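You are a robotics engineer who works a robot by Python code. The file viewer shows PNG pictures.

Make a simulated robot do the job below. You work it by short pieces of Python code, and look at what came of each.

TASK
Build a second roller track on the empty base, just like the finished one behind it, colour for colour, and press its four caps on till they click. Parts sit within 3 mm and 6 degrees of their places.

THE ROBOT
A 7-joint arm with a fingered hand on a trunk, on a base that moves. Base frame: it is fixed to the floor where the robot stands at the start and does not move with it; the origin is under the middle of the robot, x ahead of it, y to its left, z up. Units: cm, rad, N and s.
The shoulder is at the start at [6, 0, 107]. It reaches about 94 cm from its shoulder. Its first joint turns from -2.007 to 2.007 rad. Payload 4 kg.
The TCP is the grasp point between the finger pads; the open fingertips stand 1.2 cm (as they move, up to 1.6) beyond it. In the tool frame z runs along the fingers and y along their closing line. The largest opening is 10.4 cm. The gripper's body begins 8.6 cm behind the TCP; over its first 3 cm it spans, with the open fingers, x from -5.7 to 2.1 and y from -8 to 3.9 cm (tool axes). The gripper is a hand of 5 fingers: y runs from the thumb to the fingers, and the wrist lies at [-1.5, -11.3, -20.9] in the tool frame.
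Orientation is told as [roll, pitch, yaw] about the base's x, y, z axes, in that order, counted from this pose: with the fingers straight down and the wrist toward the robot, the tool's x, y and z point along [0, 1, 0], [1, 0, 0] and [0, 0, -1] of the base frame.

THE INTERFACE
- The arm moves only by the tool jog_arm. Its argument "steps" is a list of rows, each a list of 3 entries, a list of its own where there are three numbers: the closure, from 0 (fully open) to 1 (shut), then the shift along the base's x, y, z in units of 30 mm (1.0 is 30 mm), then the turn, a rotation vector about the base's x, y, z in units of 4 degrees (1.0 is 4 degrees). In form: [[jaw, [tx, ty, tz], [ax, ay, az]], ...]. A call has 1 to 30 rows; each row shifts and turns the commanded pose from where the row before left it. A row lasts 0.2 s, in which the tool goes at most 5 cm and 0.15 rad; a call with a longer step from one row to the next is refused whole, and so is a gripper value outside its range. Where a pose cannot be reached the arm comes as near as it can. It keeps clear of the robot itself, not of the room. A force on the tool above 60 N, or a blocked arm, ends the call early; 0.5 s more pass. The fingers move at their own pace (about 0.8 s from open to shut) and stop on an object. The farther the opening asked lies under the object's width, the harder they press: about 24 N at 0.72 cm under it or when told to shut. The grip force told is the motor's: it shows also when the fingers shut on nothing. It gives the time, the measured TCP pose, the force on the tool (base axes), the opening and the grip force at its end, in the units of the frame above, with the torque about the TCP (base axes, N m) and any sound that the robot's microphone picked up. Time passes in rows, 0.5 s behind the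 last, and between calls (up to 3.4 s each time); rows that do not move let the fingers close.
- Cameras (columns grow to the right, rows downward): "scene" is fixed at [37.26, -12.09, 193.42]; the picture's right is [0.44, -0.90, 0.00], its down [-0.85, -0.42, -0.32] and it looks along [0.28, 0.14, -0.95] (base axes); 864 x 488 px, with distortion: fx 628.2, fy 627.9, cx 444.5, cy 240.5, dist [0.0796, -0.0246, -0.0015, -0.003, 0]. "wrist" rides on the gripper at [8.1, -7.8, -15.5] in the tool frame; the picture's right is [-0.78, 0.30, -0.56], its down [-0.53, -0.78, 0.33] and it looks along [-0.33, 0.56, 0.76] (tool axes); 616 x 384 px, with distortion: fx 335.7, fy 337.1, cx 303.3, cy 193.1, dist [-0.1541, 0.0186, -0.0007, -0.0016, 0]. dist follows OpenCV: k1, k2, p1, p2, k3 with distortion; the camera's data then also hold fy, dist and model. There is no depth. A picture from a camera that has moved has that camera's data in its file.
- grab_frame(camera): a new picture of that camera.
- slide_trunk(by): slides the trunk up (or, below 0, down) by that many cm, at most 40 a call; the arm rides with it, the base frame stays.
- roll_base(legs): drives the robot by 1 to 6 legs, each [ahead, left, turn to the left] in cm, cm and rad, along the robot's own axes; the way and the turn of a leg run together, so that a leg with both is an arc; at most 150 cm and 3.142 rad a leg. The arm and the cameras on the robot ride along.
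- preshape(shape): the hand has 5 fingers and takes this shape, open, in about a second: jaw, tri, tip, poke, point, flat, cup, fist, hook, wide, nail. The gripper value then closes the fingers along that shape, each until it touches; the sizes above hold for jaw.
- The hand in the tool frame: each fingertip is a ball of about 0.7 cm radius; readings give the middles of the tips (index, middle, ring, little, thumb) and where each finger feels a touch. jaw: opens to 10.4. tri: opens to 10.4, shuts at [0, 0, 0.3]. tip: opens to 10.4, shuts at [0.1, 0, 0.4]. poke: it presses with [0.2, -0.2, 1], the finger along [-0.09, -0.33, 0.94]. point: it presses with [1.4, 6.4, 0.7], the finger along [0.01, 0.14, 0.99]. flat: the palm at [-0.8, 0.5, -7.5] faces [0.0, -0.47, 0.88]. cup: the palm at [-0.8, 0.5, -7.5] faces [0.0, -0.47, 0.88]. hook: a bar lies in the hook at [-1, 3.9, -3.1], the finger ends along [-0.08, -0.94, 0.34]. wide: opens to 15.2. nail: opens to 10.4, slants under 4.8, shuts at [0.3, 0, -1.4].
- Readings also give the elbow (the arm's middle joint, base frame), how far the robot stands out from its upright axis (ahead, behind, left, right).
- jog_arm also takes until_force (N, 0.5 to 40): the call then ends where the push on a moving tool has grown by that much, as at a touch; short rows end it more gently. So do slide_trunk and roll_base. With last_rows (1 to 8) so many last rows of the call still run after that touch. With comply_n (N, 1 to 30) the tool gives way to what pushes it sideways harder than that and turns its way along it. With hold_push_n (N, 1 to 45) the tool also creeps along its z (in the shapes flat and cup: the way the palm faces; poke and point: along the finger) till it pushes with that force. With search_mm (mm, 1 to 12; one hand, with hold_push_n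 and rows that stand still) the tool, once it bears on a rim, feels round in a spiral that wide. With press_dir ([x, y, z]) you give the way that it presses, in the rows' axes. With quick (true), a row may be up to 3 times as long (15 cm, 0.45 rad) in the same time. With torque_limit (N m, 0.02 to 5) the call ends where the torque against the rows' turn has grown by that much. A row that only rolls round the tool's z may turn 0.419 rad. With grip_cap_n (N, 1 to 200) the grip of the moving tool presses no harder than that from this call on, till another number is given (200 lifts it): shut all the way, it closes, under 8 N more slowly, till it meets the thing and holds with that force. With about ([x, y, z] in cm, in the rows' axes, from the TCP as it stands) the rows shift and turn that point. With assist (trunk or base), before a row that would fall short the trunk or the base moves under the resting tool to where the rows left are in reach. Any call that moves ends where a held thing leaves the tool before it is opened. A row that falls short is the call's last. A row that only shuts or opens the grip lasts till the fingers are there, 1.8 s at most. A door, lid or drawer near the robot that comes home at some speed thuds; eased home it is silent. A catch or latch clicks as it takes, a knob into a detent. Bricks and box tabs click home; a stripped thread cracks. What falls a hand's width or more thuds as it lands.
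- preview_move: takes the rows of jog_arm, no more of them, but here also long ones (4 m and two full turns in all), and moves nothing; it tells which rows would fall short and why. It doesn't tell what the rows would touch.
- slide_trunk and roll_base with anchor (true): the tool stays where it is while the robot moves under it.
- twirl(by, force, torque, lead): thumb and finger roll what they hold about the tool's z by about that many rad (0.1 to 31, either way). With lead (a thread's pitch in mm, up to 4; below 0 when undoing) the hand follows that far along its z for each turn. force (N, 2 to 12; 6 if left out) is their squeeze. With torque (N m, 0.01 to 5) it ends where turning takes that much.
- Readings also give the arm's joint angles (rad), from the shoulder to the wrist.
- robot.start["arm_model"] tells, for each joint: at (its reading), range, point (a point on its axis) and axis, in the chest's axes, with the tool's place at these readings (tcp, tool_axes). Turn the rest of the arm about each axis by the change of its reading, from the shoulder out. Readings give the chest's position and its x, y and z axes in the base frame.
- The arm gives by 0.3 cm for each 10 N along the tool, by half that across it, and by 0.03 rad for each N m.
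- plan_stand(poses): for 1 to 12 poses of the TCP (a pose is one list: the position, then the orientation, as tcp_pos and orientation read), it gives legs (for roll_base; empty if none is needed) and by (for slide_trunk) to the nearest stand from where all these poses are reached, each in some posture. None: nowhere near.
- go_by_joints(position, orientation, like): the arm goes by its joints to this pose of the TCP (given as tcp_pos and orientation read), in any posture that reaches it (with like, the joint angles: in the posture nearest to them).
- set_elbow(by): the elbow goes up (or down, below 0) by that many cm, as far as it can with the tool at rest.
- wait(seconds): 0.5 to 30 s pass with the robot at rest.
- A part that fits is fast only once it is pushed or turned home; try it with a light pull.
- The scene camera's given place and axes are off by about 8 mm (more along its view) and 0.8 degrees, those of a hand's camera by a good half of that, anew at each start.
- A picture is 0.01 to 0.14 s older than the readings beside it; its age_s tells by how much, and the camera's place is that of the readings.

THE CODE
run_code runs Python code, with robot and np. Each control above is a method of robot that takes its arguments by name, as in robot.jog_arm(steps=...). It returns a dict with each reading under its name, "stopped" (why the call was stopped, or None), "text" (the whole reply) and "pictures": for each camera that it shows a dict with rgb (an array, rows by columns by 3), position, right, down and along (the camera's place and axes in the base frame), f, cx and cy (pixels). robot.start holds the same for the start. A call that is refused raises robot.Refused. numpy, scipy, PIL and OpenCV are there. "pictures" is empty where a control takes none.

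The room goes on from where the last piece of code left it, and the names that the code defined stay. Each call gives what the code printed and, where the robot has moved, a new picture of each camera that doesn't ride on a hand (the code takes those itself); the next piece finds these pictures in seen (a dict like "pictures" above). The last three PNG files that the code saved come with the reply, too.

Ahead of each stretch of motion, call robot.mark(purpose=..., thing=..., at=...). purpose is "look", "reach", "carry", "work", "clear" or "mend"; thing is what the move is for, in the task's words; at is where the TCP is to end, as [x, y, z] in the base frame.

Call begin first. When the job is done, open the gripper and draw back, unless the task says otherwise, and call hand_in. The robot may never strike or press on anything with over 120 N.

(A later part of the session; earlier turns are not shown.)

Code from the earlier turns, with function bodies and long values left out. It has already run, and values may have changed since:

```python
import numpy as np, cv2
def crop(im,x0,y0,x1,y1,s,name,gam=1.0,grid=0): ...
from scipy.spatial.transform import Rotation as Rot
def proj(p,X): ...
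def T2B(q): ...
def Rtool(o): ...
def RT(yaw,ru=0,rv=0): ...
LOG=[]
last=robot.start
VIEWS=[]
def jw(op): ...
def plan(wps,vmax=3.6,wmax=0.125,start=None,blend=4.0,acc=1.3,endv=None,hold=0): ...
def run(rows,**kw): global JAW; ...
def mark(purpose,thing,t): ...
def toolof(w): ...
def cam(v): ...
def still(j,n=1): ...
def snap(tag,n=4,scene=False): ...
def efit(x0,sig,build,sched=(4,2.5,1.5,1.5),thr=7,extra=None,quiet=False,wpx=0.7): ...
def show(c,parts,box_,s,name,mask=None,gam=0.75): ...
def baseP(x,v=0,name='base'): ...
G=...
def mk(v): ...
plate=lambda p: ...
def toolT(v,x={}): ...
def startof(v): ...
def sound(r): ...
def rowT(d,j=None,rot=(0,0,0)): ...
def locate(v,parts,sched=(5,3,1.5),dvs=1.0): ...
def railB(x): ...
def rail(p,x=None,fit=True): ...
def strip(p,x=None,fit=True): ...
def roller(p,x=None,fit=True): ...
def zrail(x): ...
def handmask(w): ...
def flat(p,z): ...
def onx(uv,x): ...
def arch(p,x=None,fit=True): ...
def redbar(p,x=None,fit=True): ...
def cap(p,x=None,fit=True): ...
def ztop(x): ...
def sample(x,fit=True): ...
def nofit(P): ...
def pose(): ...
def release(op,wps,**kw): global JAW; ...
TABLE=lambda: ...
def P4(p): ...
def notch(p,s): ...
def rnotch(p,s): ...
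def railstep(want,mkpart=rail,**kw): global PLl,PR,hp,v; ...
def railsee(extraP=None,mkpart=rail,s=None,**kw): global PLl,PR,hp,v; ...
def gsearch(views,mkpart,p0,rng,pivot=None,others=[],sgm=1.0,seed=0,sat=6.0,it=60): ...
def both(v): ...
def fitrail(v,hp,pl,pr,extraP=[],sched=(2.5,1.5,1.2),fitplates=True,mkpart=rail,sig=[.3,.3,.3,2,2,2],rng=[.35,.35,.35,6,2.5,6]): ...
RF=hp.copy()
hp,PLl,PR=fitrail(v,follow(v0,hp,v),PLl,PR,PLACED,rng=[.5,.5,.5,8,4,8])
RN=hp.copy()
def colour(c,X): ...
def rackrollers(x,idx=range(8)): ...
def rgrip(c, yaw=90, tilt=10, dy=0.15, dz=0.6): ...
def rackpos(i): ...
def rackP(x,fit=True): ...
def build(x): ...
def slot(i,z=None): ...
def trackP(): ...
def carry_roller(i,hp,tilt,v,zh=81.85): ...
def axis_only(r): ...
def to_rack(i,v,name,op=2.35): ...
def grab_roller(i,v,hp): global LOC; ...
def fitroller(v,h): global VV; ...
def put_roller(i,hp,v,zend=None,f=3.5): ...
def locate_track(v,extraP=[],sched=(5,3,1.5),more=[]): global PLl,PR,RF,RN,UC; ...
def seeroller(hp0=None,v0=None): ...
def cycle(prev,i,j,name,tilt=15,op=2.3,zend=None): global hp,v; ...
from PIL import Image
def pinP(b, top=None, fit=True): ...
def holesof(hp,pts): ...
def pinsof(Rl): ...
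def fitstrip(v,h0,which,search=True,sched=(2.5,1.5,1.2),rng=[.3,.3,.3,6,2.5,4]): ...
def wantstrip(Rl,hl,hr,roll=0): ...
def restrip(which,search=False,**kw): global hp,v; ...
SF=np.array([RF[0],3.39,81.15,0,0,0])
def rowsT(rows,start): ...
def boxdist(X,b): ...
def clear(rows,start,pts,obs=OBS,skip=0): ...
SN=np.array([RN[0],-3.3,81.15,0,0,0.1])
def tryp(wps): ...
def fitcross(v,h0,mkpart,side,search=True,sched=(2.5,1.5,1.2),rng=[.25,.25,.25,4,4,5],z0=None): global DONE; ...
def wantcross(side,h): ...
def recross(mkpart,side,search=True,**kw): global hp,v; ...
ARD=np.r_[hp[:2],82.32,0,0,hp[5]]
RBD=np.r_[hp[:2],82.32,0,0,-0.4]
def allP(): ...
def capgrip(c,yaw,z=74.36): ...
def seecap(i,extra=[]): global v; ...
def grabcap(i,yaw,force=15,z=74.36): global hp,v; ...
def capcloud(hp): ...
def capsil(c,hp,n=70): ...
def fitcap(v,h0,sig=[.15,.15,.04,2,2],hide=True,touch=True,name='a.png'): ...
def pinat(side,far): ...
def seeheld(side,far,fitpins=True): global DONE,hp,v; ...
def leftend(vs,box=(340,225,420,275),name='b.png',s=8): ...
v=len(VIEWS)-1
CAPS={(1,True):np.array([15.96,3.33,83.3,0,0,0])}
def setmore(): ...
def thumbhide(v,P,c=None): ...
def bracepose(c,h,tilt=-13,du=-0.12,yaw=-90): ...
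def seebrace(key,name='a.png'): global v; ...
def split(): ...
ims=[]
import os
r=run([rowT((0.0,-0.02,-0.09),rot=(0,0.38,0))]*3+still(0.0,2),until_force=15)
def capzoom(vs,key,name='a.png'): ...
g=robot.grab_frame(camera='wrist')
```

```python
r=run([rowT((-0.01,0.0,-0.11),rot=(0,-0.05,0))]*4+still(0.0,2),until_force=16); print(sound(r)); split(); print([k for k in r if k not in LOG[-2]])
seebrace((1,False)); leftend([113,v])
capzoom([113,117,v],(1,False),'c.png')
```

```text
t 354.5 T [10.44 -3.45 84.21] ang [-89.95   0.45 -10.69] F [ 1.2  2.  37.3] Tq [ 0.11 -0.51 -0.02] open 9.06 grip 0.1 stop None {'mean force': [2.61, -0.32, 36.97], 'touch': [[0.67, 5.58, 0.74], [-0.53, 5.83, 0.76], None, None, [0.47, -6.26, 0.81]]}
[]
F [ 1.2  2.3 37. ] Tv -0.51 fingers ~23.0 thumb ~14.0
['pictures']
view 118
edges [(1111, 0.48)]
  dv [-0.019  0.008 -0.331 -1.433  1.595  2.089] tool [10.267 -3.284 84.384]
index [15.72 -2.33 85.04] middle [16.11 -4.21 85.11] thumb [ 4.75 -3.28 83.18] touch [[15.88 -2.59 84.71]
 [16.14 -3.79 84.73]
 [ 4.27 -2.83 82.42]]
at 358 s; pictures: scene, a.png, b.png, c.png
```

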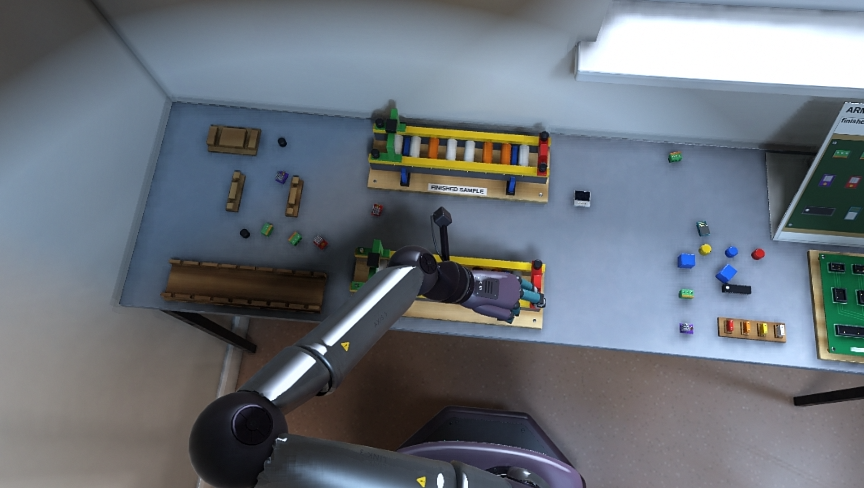

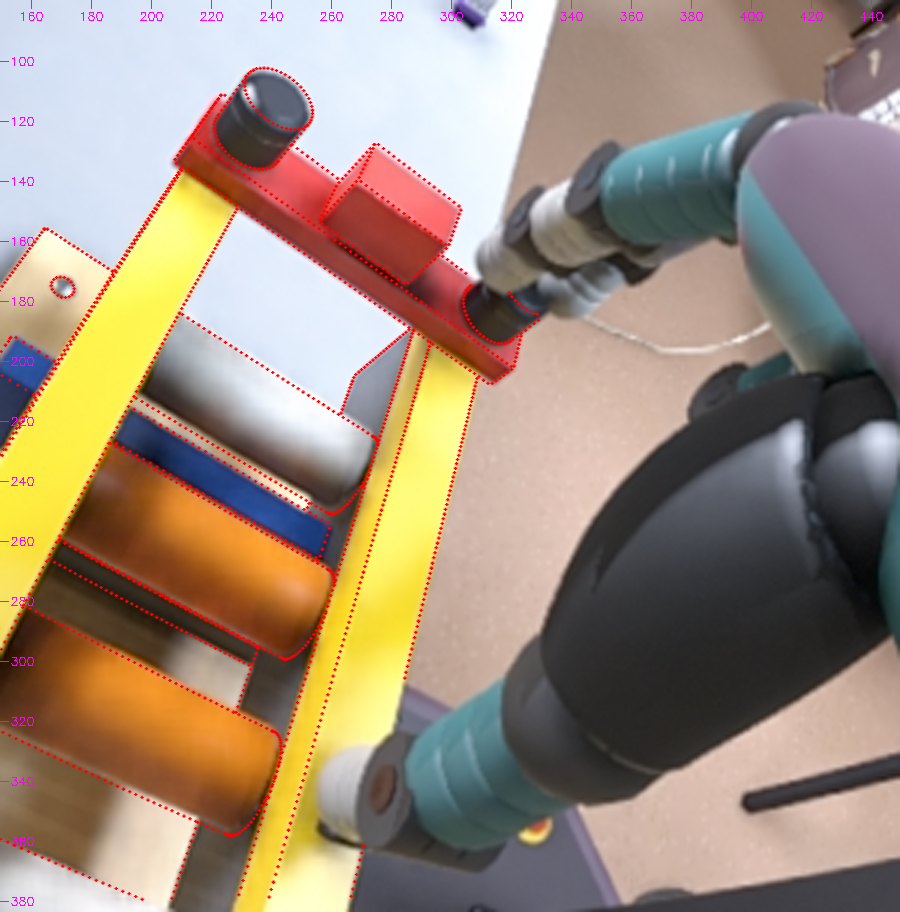

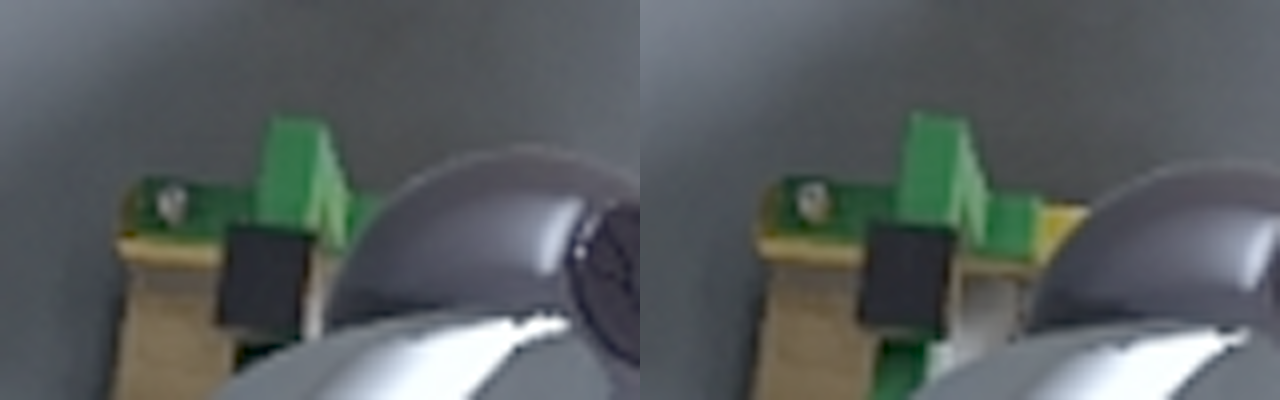

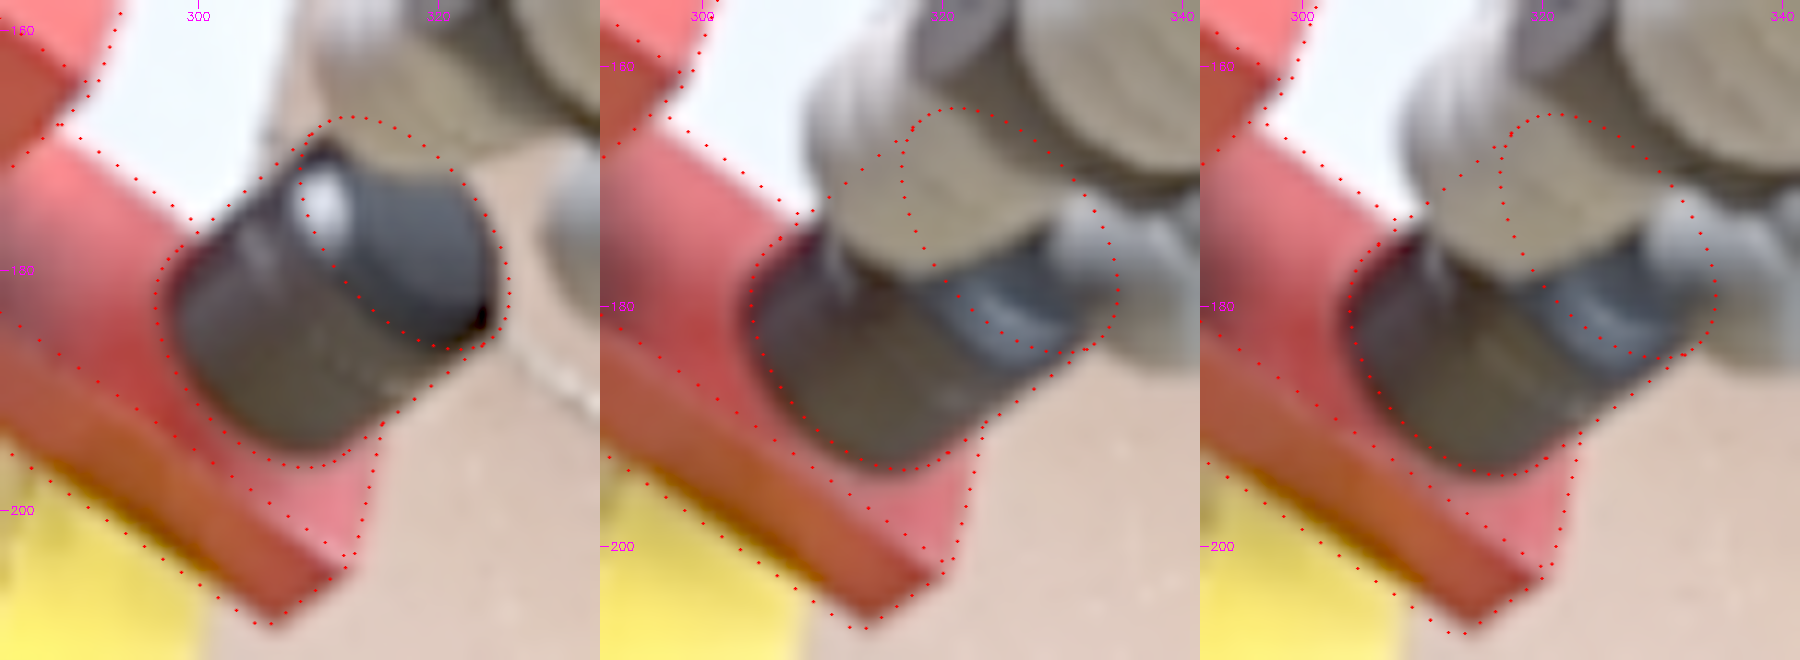

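```python
mark('clear','black cap',toolT(v)[0]+[0,0,1.0])
r=run([rowT((0,0,0.4),rot=(0,-0.7,0))]*3+[rowT((0,0,0.55),rot=(0,-0.6,0))]*2); print(sound(r))
seebrace((1,False)); leftend([113,v])
capzoom([113,118,v],(1,False),'c.png')
def capheights(k):
    x=efit({'b':RBD.copy()},{'b':[.1,.1,.01,.3,.3,.5]},lambda x:[(cam(k),nofit([cap(c) for c in CAPS.values()])+[redbar(x['b'])],mk(k))],sched=(2,1.5),quiet=True)
    print(k,x['b'].round(3))
    for s in (1,-1):
        hl=holesof(x['b'],[(0,3.3*s,1.0)])[0]; h=fitcap(k,np.r_[hl,0,0,0],[.02,.02,.2,.3,.3],hide=False,name='t.png')
    os.remove('t.png')
capheights(v)
```

```text
t 360.4 T [10.26 -3.42 85.11] ang [-89.72   0.16 -12.63] F [-0.4 -0.8 -0.2] Tq [-0.01  0.01  0.  ] open 9.69 grip 0.1 stop None {}
[]
view 119
edges [(1084, 0.5)]
  dv [ 0.029  0.108 -0.234 -3.273 -0.228  2.684] tool [10.048 -3.325 85.236]
index [15.76 -2.46 86.21] middle [15.8  -4.07 86.19] thumb [ 4.27 -3.36 83.71] touch []
119 [15.906 -0.018 82.326 -0.206 -0.103 -0.215]
cap [15.927  3.339 83.327 -0.063  0.004  0.   ] n 70 mean 0.09 sd 0.19 in tool [6.618 5.363 3.172]
cap [15.894 -3.329 83.268 -0.01   0.023  0.   ] n 70 mean 0.16 sd 0.17 in tool [-0.05   5.27   3.205]
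at 360 s; pictures: scene, a.png, b.png, c.png
```

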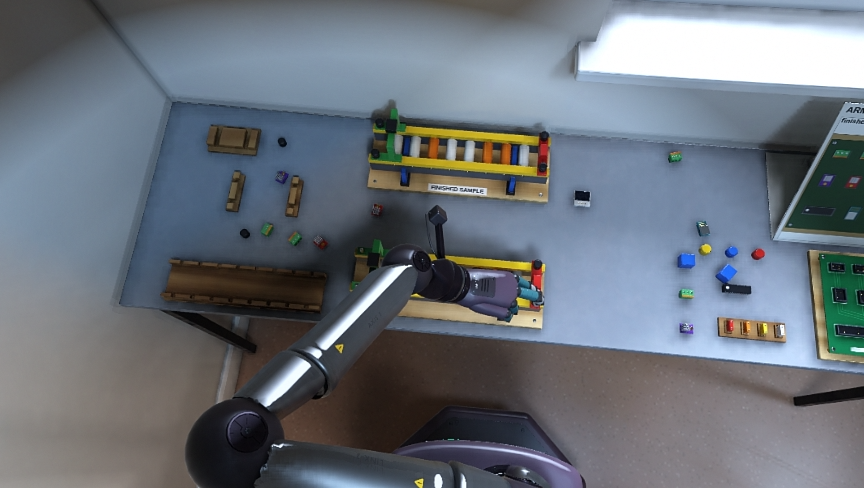

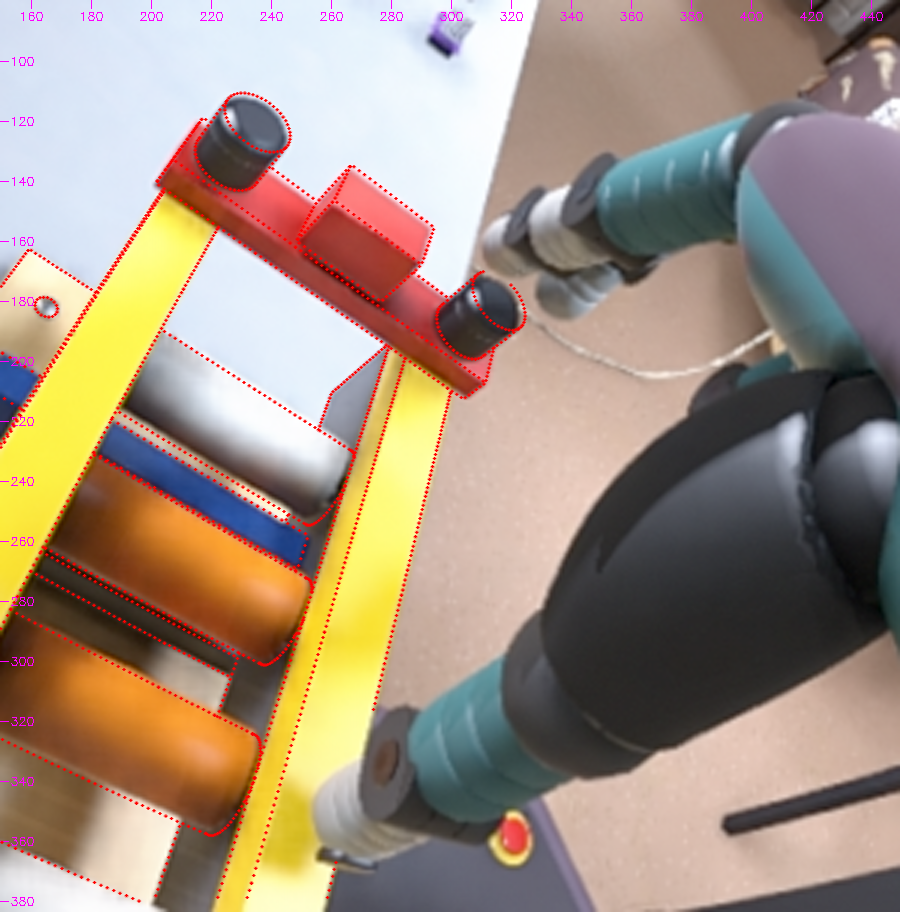

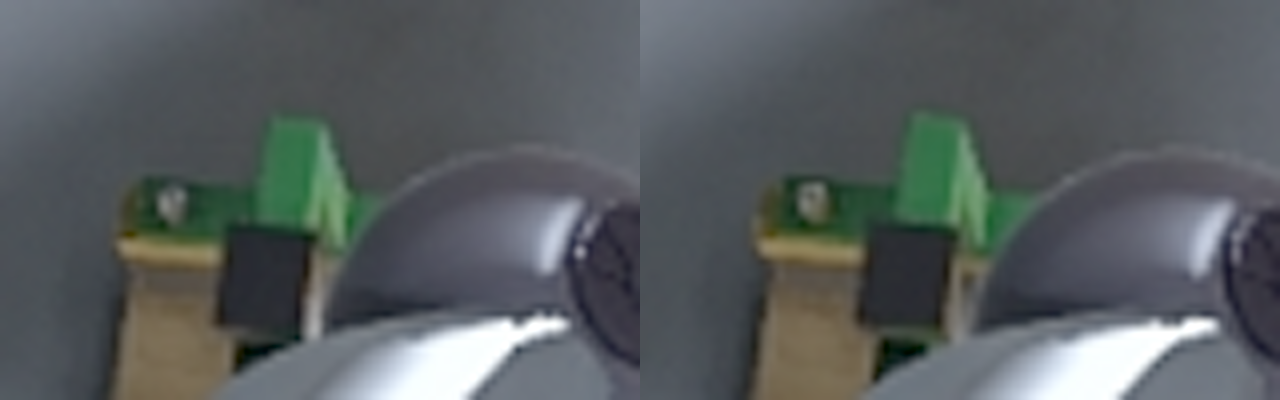

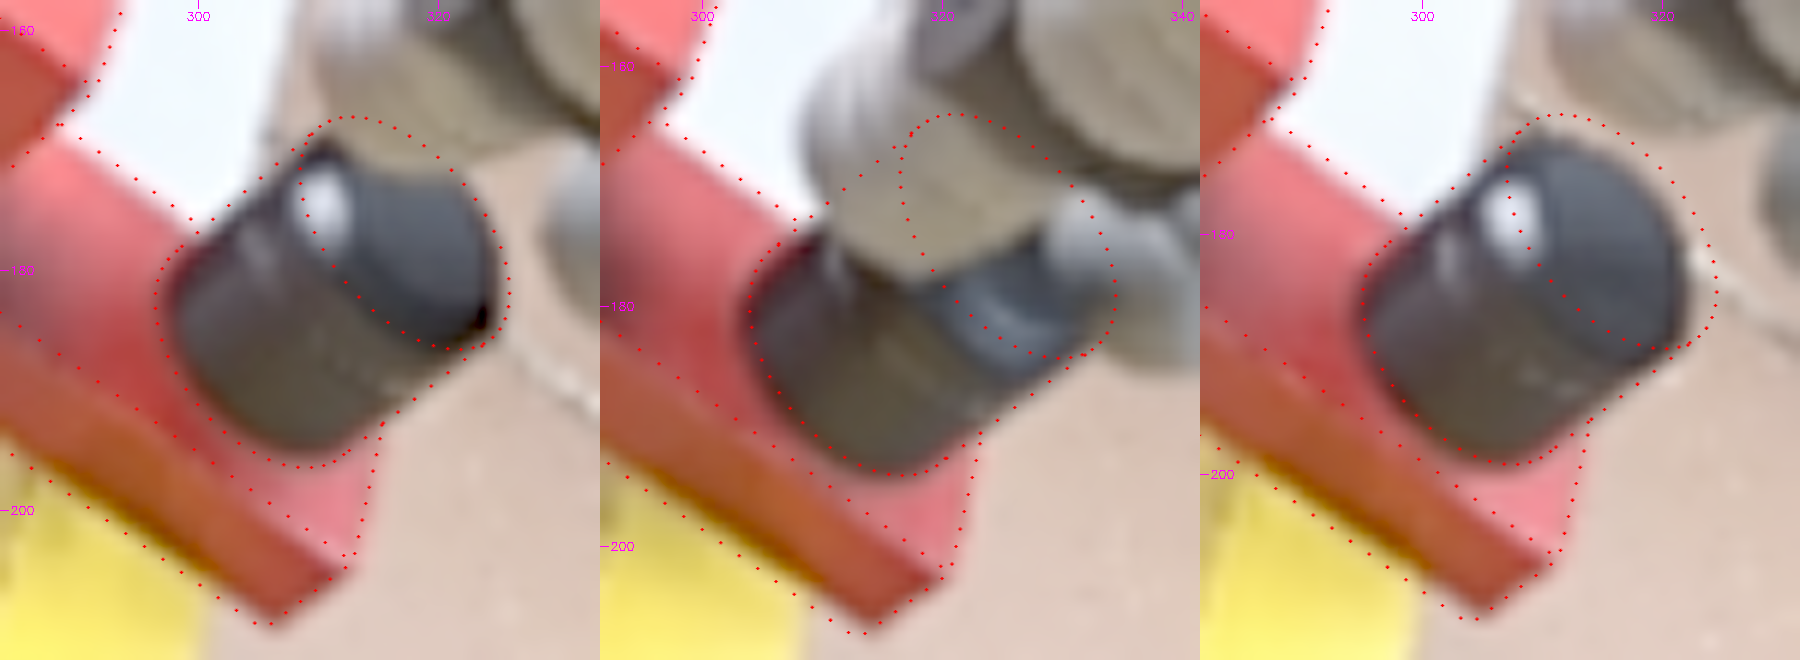

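```python
CAPS[(1,False)]=np.array([15.89,-3.33,83.22,0,0,0]); CAPS[(1,True)]=np.array([15.93,3.34,83.3,0,0,0]); setmore()
p,R=toolT(v); t,Rg=bracepose(CAPS[(1,True)],0.75,tilt=-11.8,du=-0.1); t[1]-=0.12
mark('reach','black cap',t-[0,0,0.7])
r=run(plan([((p[0],0.0,p[2]+0.9),Rg,0.0,3),(t,Rg,0.0)],start=startof(v),vmax=1.8,acc=0.9)); print(sound(r))
seebrace((1,True))
def capheight1(k,s):
    x=efit({'b':RBD.copy()},{'b':[.1,.1,.01,.3,.3,.5]},lambda x:[(cam(k),nofit([cap(c) for c in CAPS.values()])+[redbar(x['b'])],mk(k))],sched=(2,1.5),quiet=True)
    print(k,x['b'].round(3)); hl=holesof(x['b'],[(0,3.3*s,1.0)])[0]; h=fitcap(k,np.r_[hl,0,0,0],[.02,.02,.2,.3,.3],hide=False,name='t.png'); os.remove('t.png')
capheight1(v,1); capzoom([v],(1,True),'c.png')
```

```text
t 362.3 T [10.31  3.02 85.17] ang [-90.23  -0.16 -11.81] F [-0.1  0.1 -1.1] Tq [-0.    0.04  0.04] open 9.9 grip 0.1 stop None {}
[]
view 120
edges [(1163, 0.36)]
  dv [-0.049  0.002 -0.22   1.229 -0.409  1.484] tool [10.148  3.229 85.297]
index [16.01  4.06 86.17] middle [16.01  2.31 86.15] thumb [ 4.35  3.26 83.87] touch []
120 [15.942 -0.027 82.323 -0.25  -0.195 -0.328]
cap [15.988  3.314 83.281  0.04   0.014  0.   ] n 70 mean 0.21 sd 0.15 in tool [0.117 5.309 3.158]
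at 362 s; pictures: scene, a.png, c.png
```

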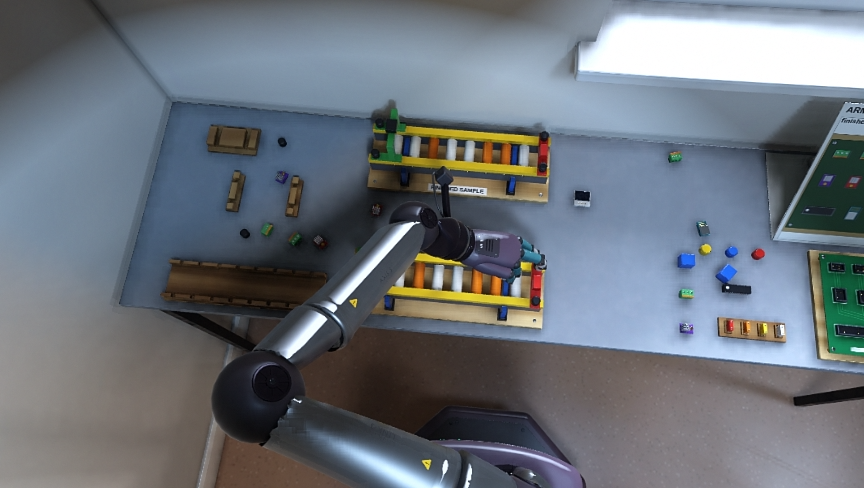

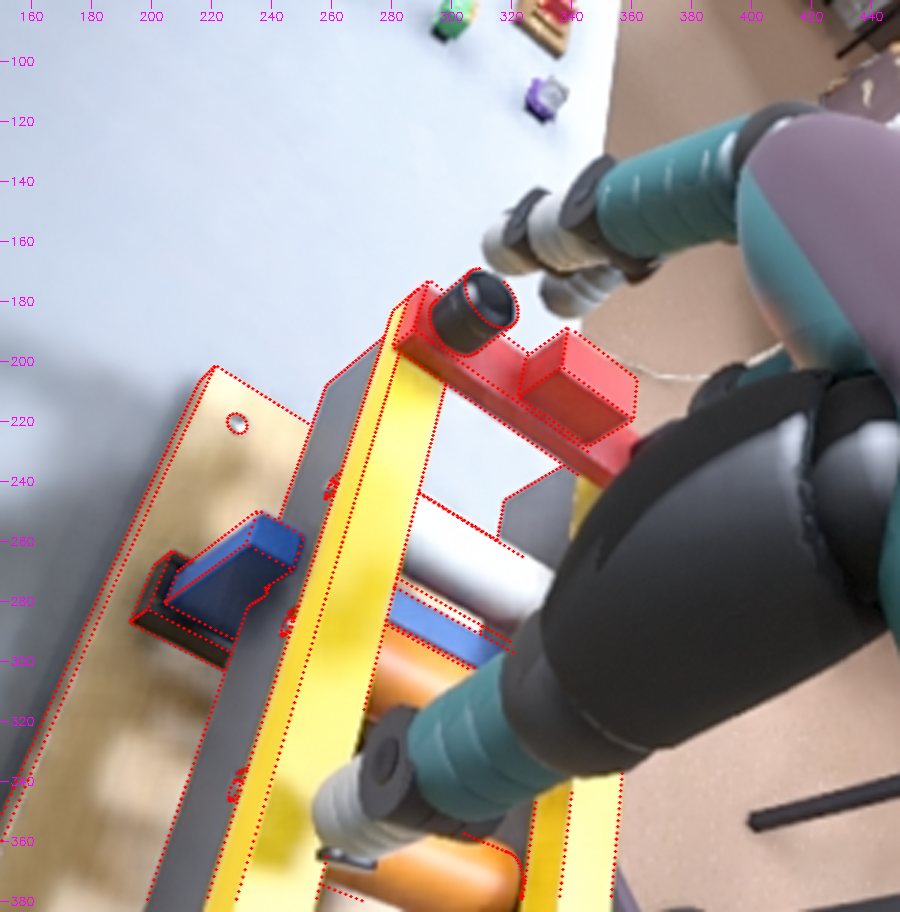

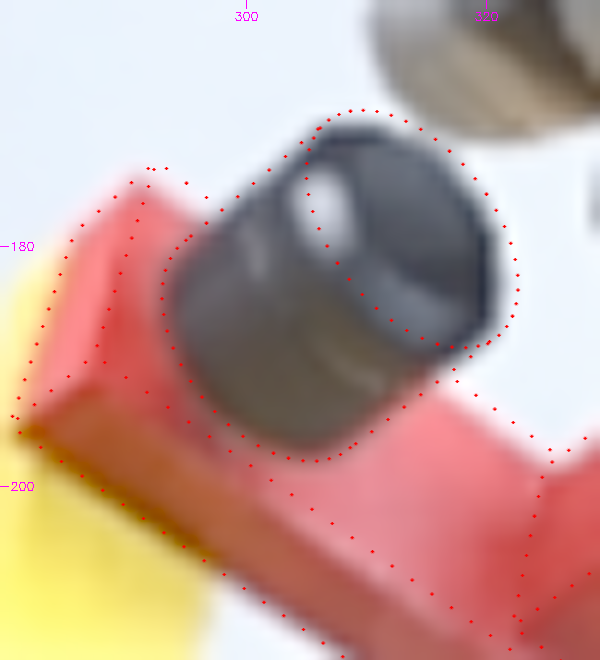

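```python
v_before=v; mark('work','black cap',toolT(v)[0]+[-0.1,0.05,-0.9])
rows=[rowT((-0.08,0.07,-0.3),rot=(0,0.1,0)),rowT((0,0,-0.3),rot=(0,0.1,0))]+[rowT((0,-0.01,-0.16),rot=(0,0.2,0))]*8+still(0.0,2)
r=run(rows,until_force=34); print(sound(r)); split()
seebrace((1,True)); leftend([120,v])
```

```text
t 365.4 T [10.29  3.15 84.2 ] ang [-90.31   0.37 -10.7 ] F [ 0.8  0.  20.9] Tq [ 0.07 -0.26  0.01] open 9.68 grip 0.0 stop None {'mean force': [-0.2, -1.02, 20.61], 'touch': [[0.66, 5.95, 0.7], [-0.5, 5.93, 0.81], None, None, [0.34, -6.56, 0.72]], 'heard': 'snap'}
['heard: snap']
F [ 0.9 -0.5 20.6] Tv -0.26 fingers ~12.6 thumb ~8.0
view 121
edges [(1135, 0.39)]
  dv [ 0.109 -0.004 -0.284 -1.081  1.992  1.412] tool [10.077  3.265 84.328]
index [16.04  4.18 85.3 ] middle [15.96  2.34 85.06] thumb [ 4.19  3.31 83.18] touch [[16.06  3.91 84.75]
 [16.05  2.75 84.63]
 [ 3.77  3.64 82.41]]
at 369 s; pictures: scene, a.png, b.png
```

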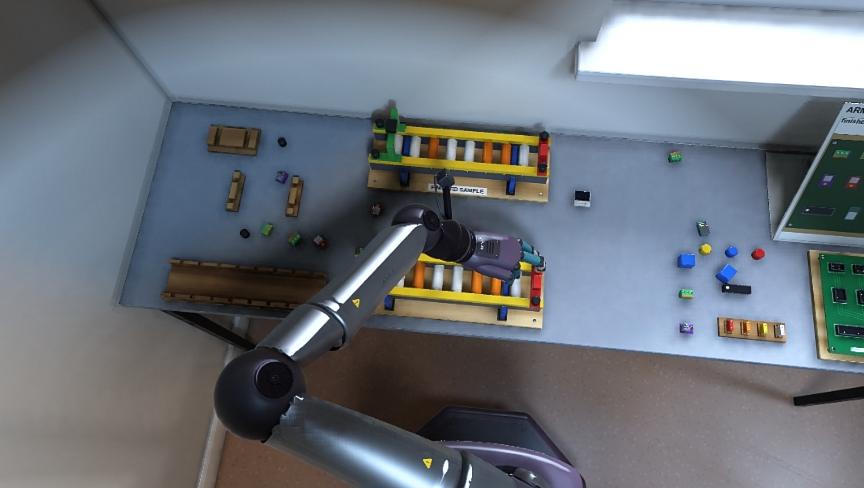

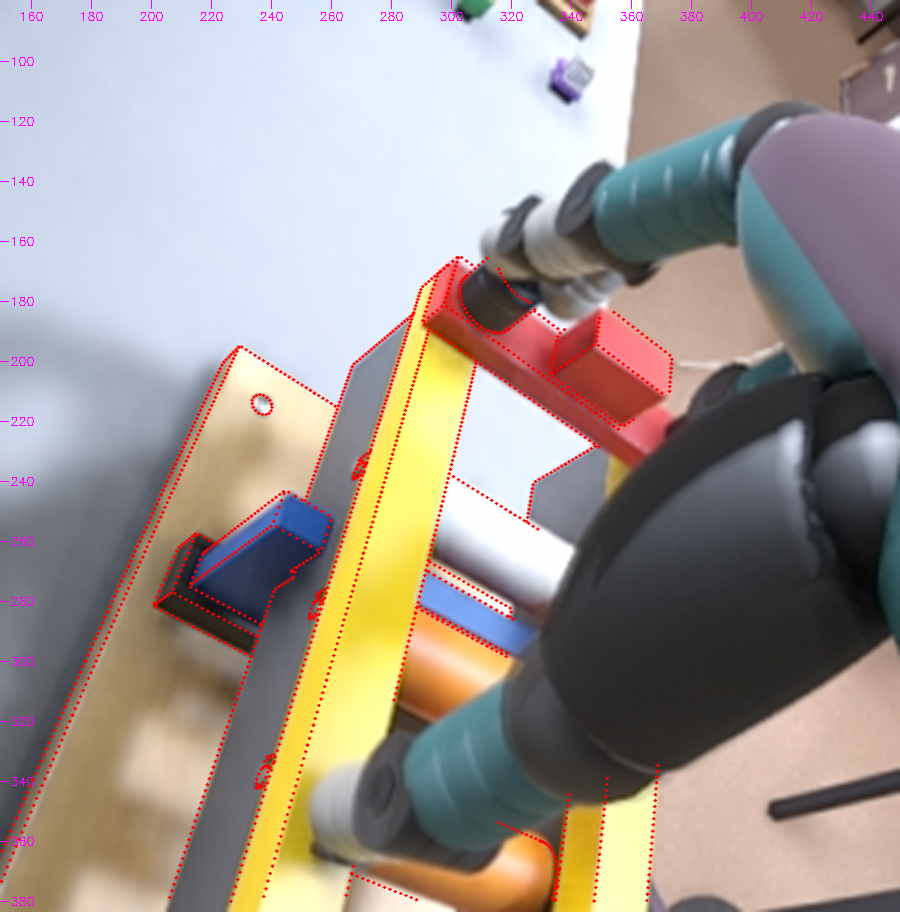

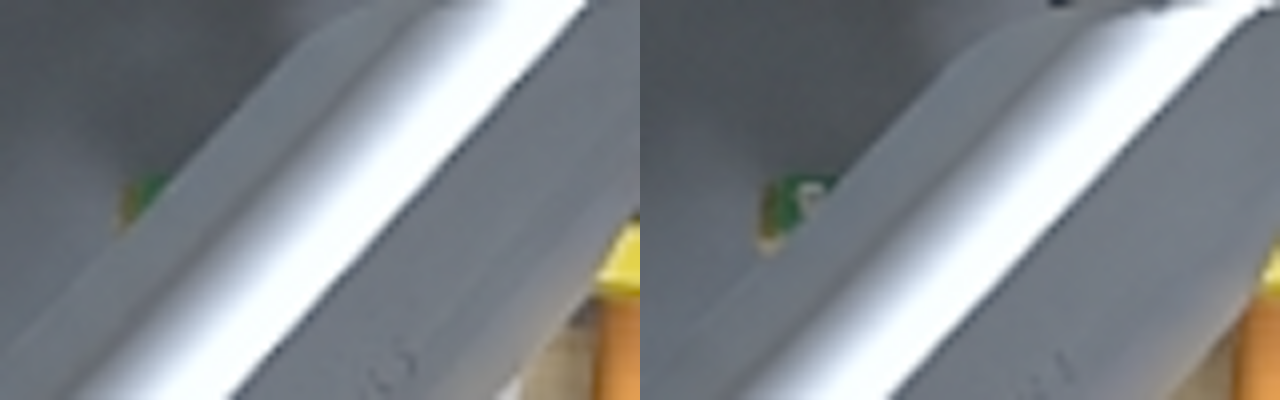

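```python
HEARD=[]
def grab(cam):
    g=robot.grab_frame(camera=cam)
    if g['text'].strip()!='taken' : HEARD.append(g['text']); print('GRAB TEXT',g['text'])
    return g['pictures'][cam]
def stack(cam,n=8):
    L=[grab(cam) for i in range(n)]
    p=dict(L[-1]); p['rgb']=np.mean([l['rgb'].astype(float) for l in L],0).round().astype(np.uint8)
    p['sd']=np.std([l['rgb'].astype(float) for l in L],0).mean()
    return p
def pose():
    w=grab('wrist'); p,R=toolof(w)
    if 'tcp_pos' in last:
        p=(p+np.array(last['tcp_pos']))/2; R=Rot.from_matrix([R,Rtool(last['orientation'])]).mean().as_matrix()
    return p,R
mark('clear','black cap',toolT(v)[0]+[0,0,1.0])
r=run([rowT((0,0,0.4),rot=(0,-0.4,0))]*3+[rowT((0,0,0.35),rot=(0,-0.3,0))]*2); print(sound(r))
seebrace((1,True))
capheight1(121,1); capheight1(v,1); capzoom([120,121,v],(1,True),'c.png')
print([ (r['clock'],r.get('heard')) for r in LOG if 'heard' in r['text']])
```

```text
t 371.2 T [10.11  3.03 85.16] ang [-90.1    0.01 -11.46] F [-0.4  0.   0.3] Tq [ 0.01  0.02 -0.01] open 9.75 grip 0.0 stop None {}
[]
view 122
edges [(1169, 0.37)]
  dv [-0.079 -0.138 -0.254 -0.744 -1.256  1.162] tool [ 9.948  3.219 85.319]
index [15.49  4.04 86.03] middle [15.69  2.36 86.03] thumb [ 4.25  3.26 83.93] touch []
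121 [15.91  -0.016 82.324 -0.088 -0.167 -0.437]
cap [15.958  3.325 83.191 -0.007  0.015  0.   ] n 56 mean 0.23 sd 0.34 in tool [0.064 5.568 2.208]
122 [15.932  0.014 82.324 -0.226 -0.163 -0.372]
cap [15.96   3.316 83.196  0.01   0.013  0.   ] n 60 mean 0.22 sd 0.13 in tool [0.111 5.471 3.274]
[(365.4, 'snap')]
at 371 s; pictures: scene, a.png, c.png
```

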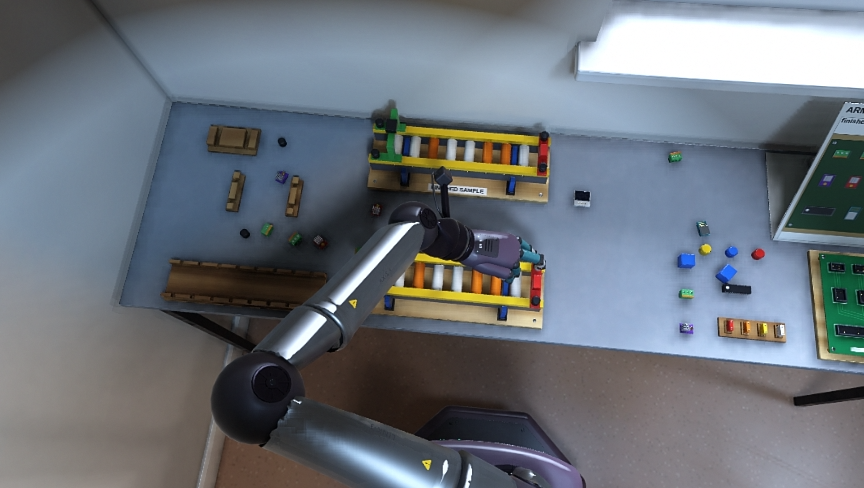

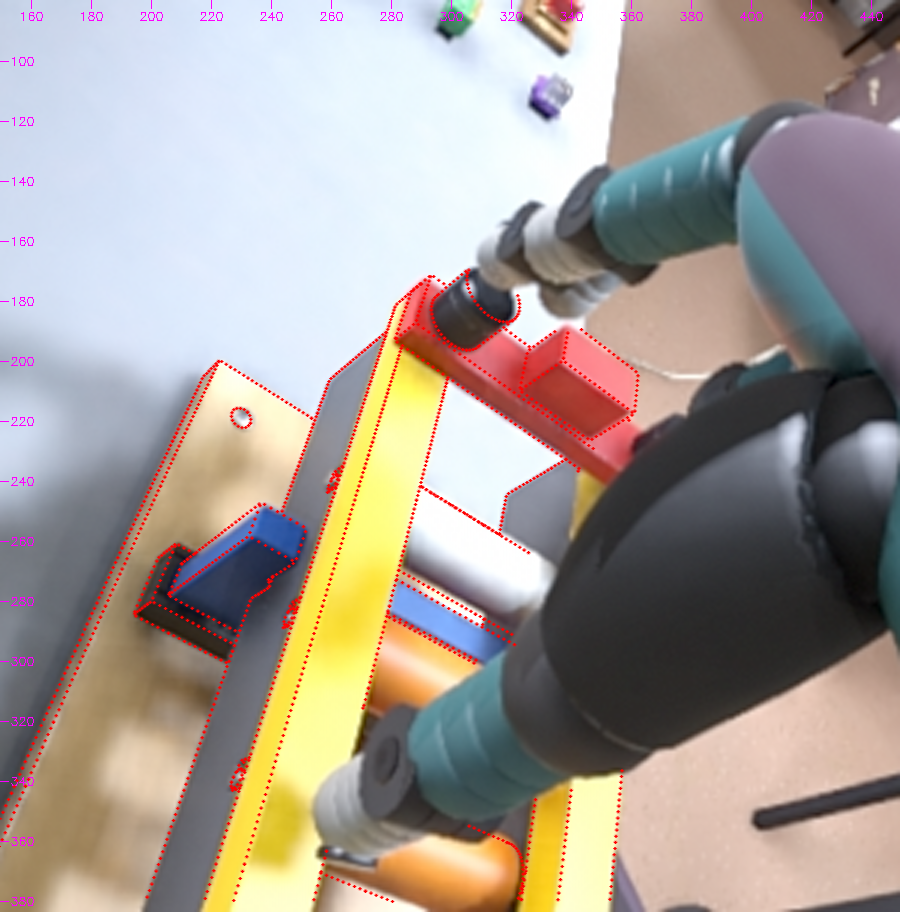

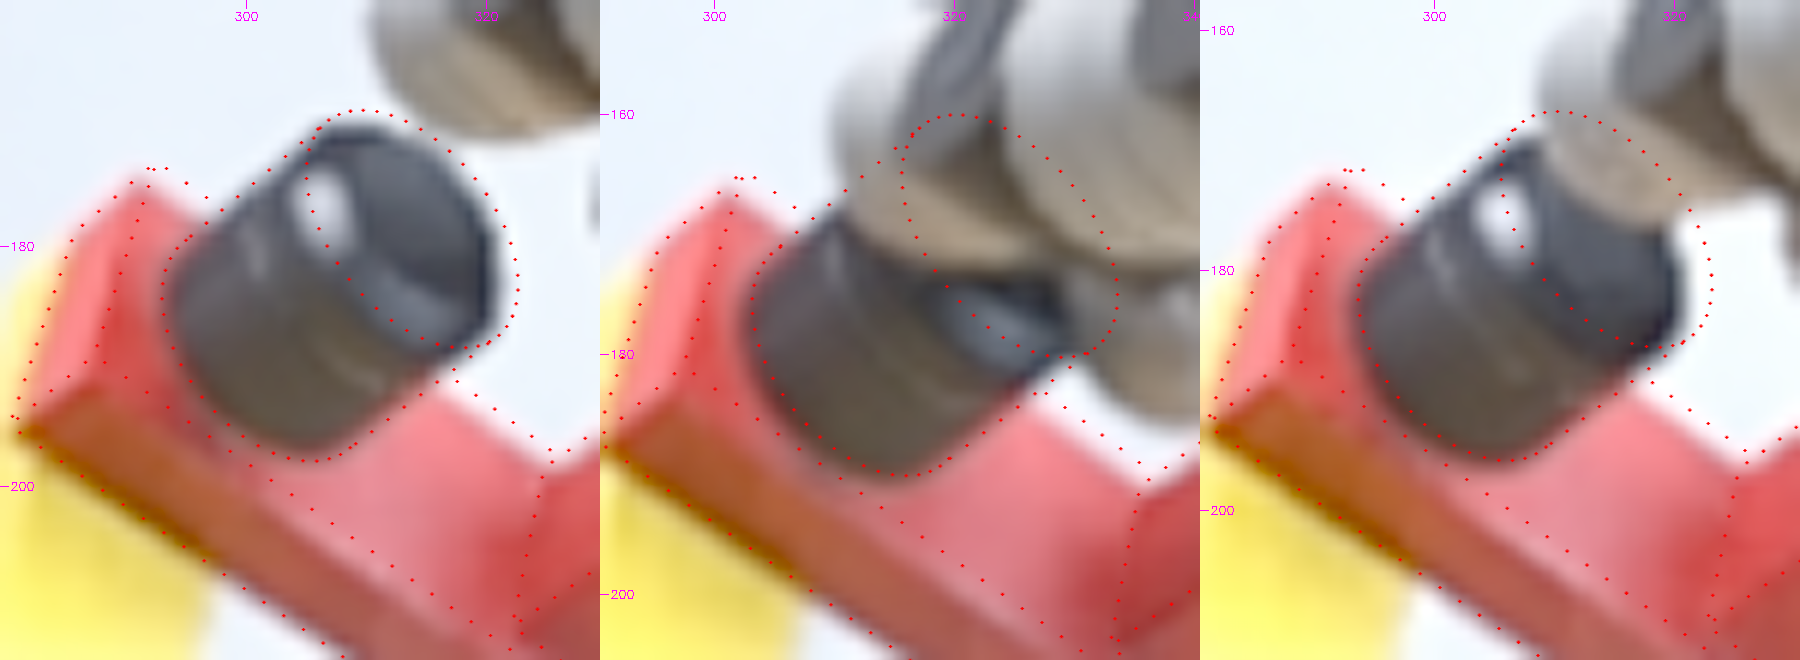

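```python
CAPS[(1,True)]=np.array([15.96,3.32,83.19,0,0,0]); setmore()
p,R=toolT(v); c0=CAPS[(1,False)]; Rg=RT(-90); t=np.array([c0[0]-0.16,c0[1]+0.08,84.6])
mark('reach','black cap',t)
wps=[((p[0]+0.8,p[1]-0.8,87.2),RT(-90,0,-9),jw(8.5),2),((t[0]-0.3,t[1]+0.3,87.4),Rg,jw(2.5),1.5),(t+[0,0,1.7],Rg,jw(2.5))]
rows=plan(wps,start=startof(v),vmax=1.8,acc=0.9,wmax=0.07); print(len(rows)); r=run(rows)
snap('pull',4,False); v=len(VIEWS)-1; locate(v,allP()+sample(G)); print(last['fingertips'])
r=run(plan([(t+[0,0,1.0],Rg,jw(2.5),0.4),(t,Rg,jw(2.4))],start=startof(v),vmax=0.6,acc=0.6),until_force=3)
snap('pull',4,False); v=len(VIEWS)-1; locate(v,allP()+sample(G)); d=t-toolT(v)[0]; print(d)
show(cam(v),allP(),(190,150,400,340),5,'b.png',mk(v),0.7)
```

```text
8
t 373.6 T [15.95 -3.46 86.23] ang [-89.98  -0.03  -0.28] F [0.2 0.3 0.4] Tq [ 0.02  0.03 -0.02] open 2.19 grip 0.1 stop None {}
view 123
edges [(753, 0.57)]
  dv [-0.057 -0.112 -0.282  3.11   0.819  1.611] tool [15.78  -3.217 86.316]
[[0.97, 1.86, 0.35], [-0.83, 1.82, 0.4], [-2.52, -0.66, -5.57], [-3.66, -0.81, -6.22], [-0.03, -1.94, 0.36]]
t 374.9 T [16.03 -3.44 84.48] ang [-90.05  -0.11  -0.28] F [-0.5 -0.6 -0.1] Tq [-0.02  0.02  0.02] open 2.49 grip 0.2 stop None {}
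view 124
edges [(795, 0.56)]
  dv [-0.073  0.007 -0.259  2.306  2.168  0.244] tool [15.765 -3.223 84.599]
[-0.035 -0.027  0.001]
at 375 s; pictures: scene, b.png
```

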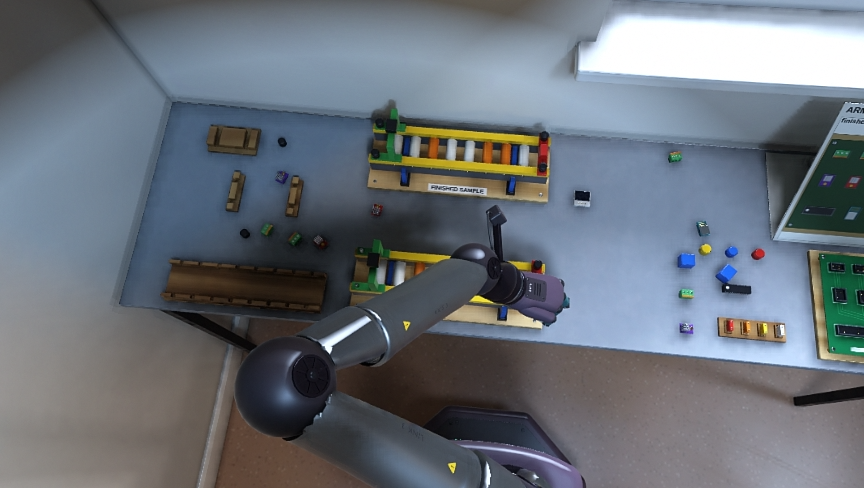

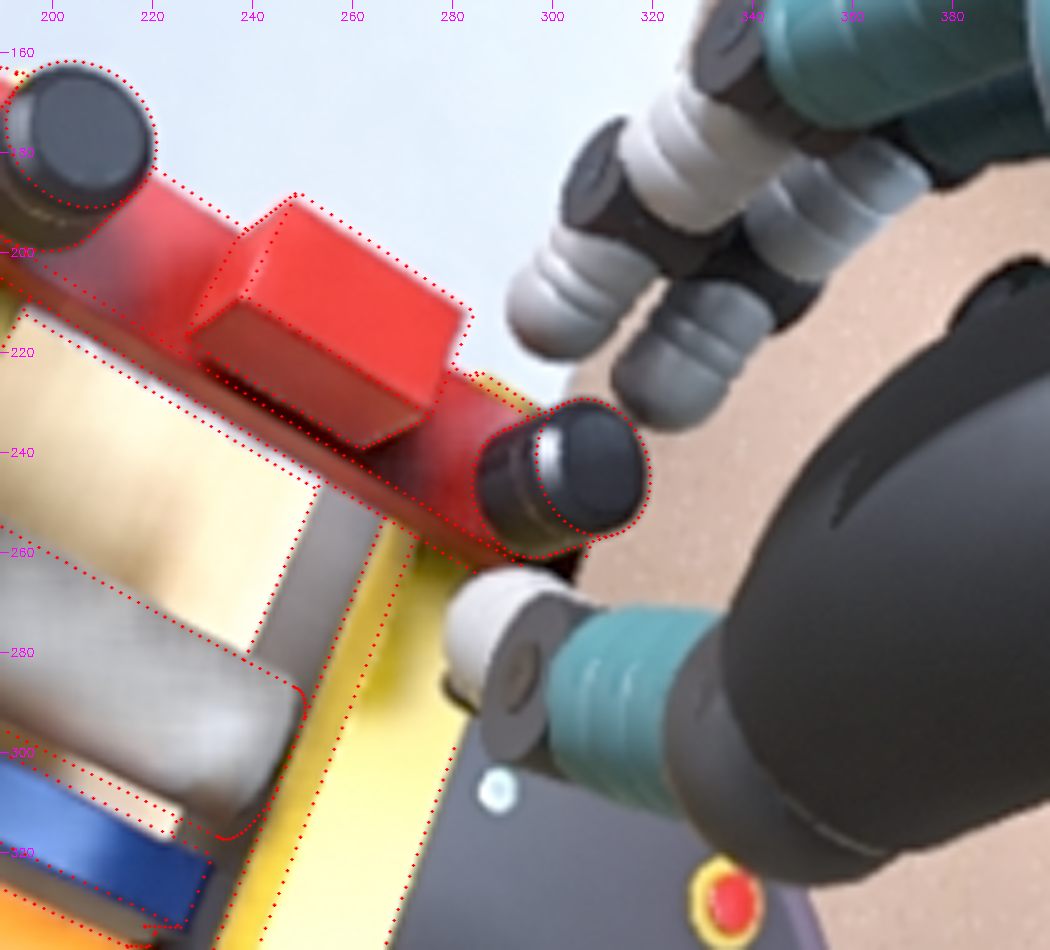

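```python
mark('work','black cap',toolT(v)[0]+[0,0,0.35])
r=run(still(1.0)+still(1.0,2),grip_cap_n=10); snap('pull0',4,True); va=len(VIEWS)-1
r=run([rowT((0,0,0.12))]*3+still(1.0,3),until_force=4); print(sound(r)); snap('pull1',4,True); v=len(VIEWS)-1
for k in (va,v):
    locate(k,baseP(G)+[plate(PLl),plate(PR),rail(RF),strip(SF)]+[cap(CAPS[(1,True)])]+nofit([rail(RN),strip(SN),redbar(RBD),cap(CAPS[(1,False)])]))
Image.fromarray(np.hstack([crop(VIEWS[k],220,180,340,300,7,None,0.6,20) for k in (va,v)])).save('a.png')
```

```text
t 376.9 T [16.04 -3.45 84.46] ang [-89.98  -0.15  -0.29] F [ 0.5 -0.3  0.4] Tq [ 0.04 -0.    0.02] open 0.91 grip 7.0 stop None {'mean force': [0.16, -0.35, 0.22], 'touch': [[0.49, 0.77, 0.39], [-0.53, 0.73, 0.43], None, None, [-0.03, -0.72, 0.3]]}
view 125
t 378.2 T [15.92 -3.41 84.87] ang [-89.95  -0.06  -0.29] F [-0.1  0.5 -1.8] Tq [-0.01 -0.01  0.01] open 0.9 grip 6.9 stop None {'mean force': [-0.01, 0.12, -1.19], 'touch': [[0.47, 0.91, 0.42], [-0.49, 0.73, 0.37], None, None, [-0.07, -0.68, 0.33]]}
[]
view 126
edges [(313, 0.29)]
  dv [-0.053 -0.022 -0.234  2.2    2.774  2.086] tool [15.813 -3.227 84.571]
edges [(320, 0.33)]
  dv [-0.075  0.004 -0.167  2.323  0.811  2.172] tool [15.759 -3.248 84.938]
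at 378 s; pictures: scene, a.png
```

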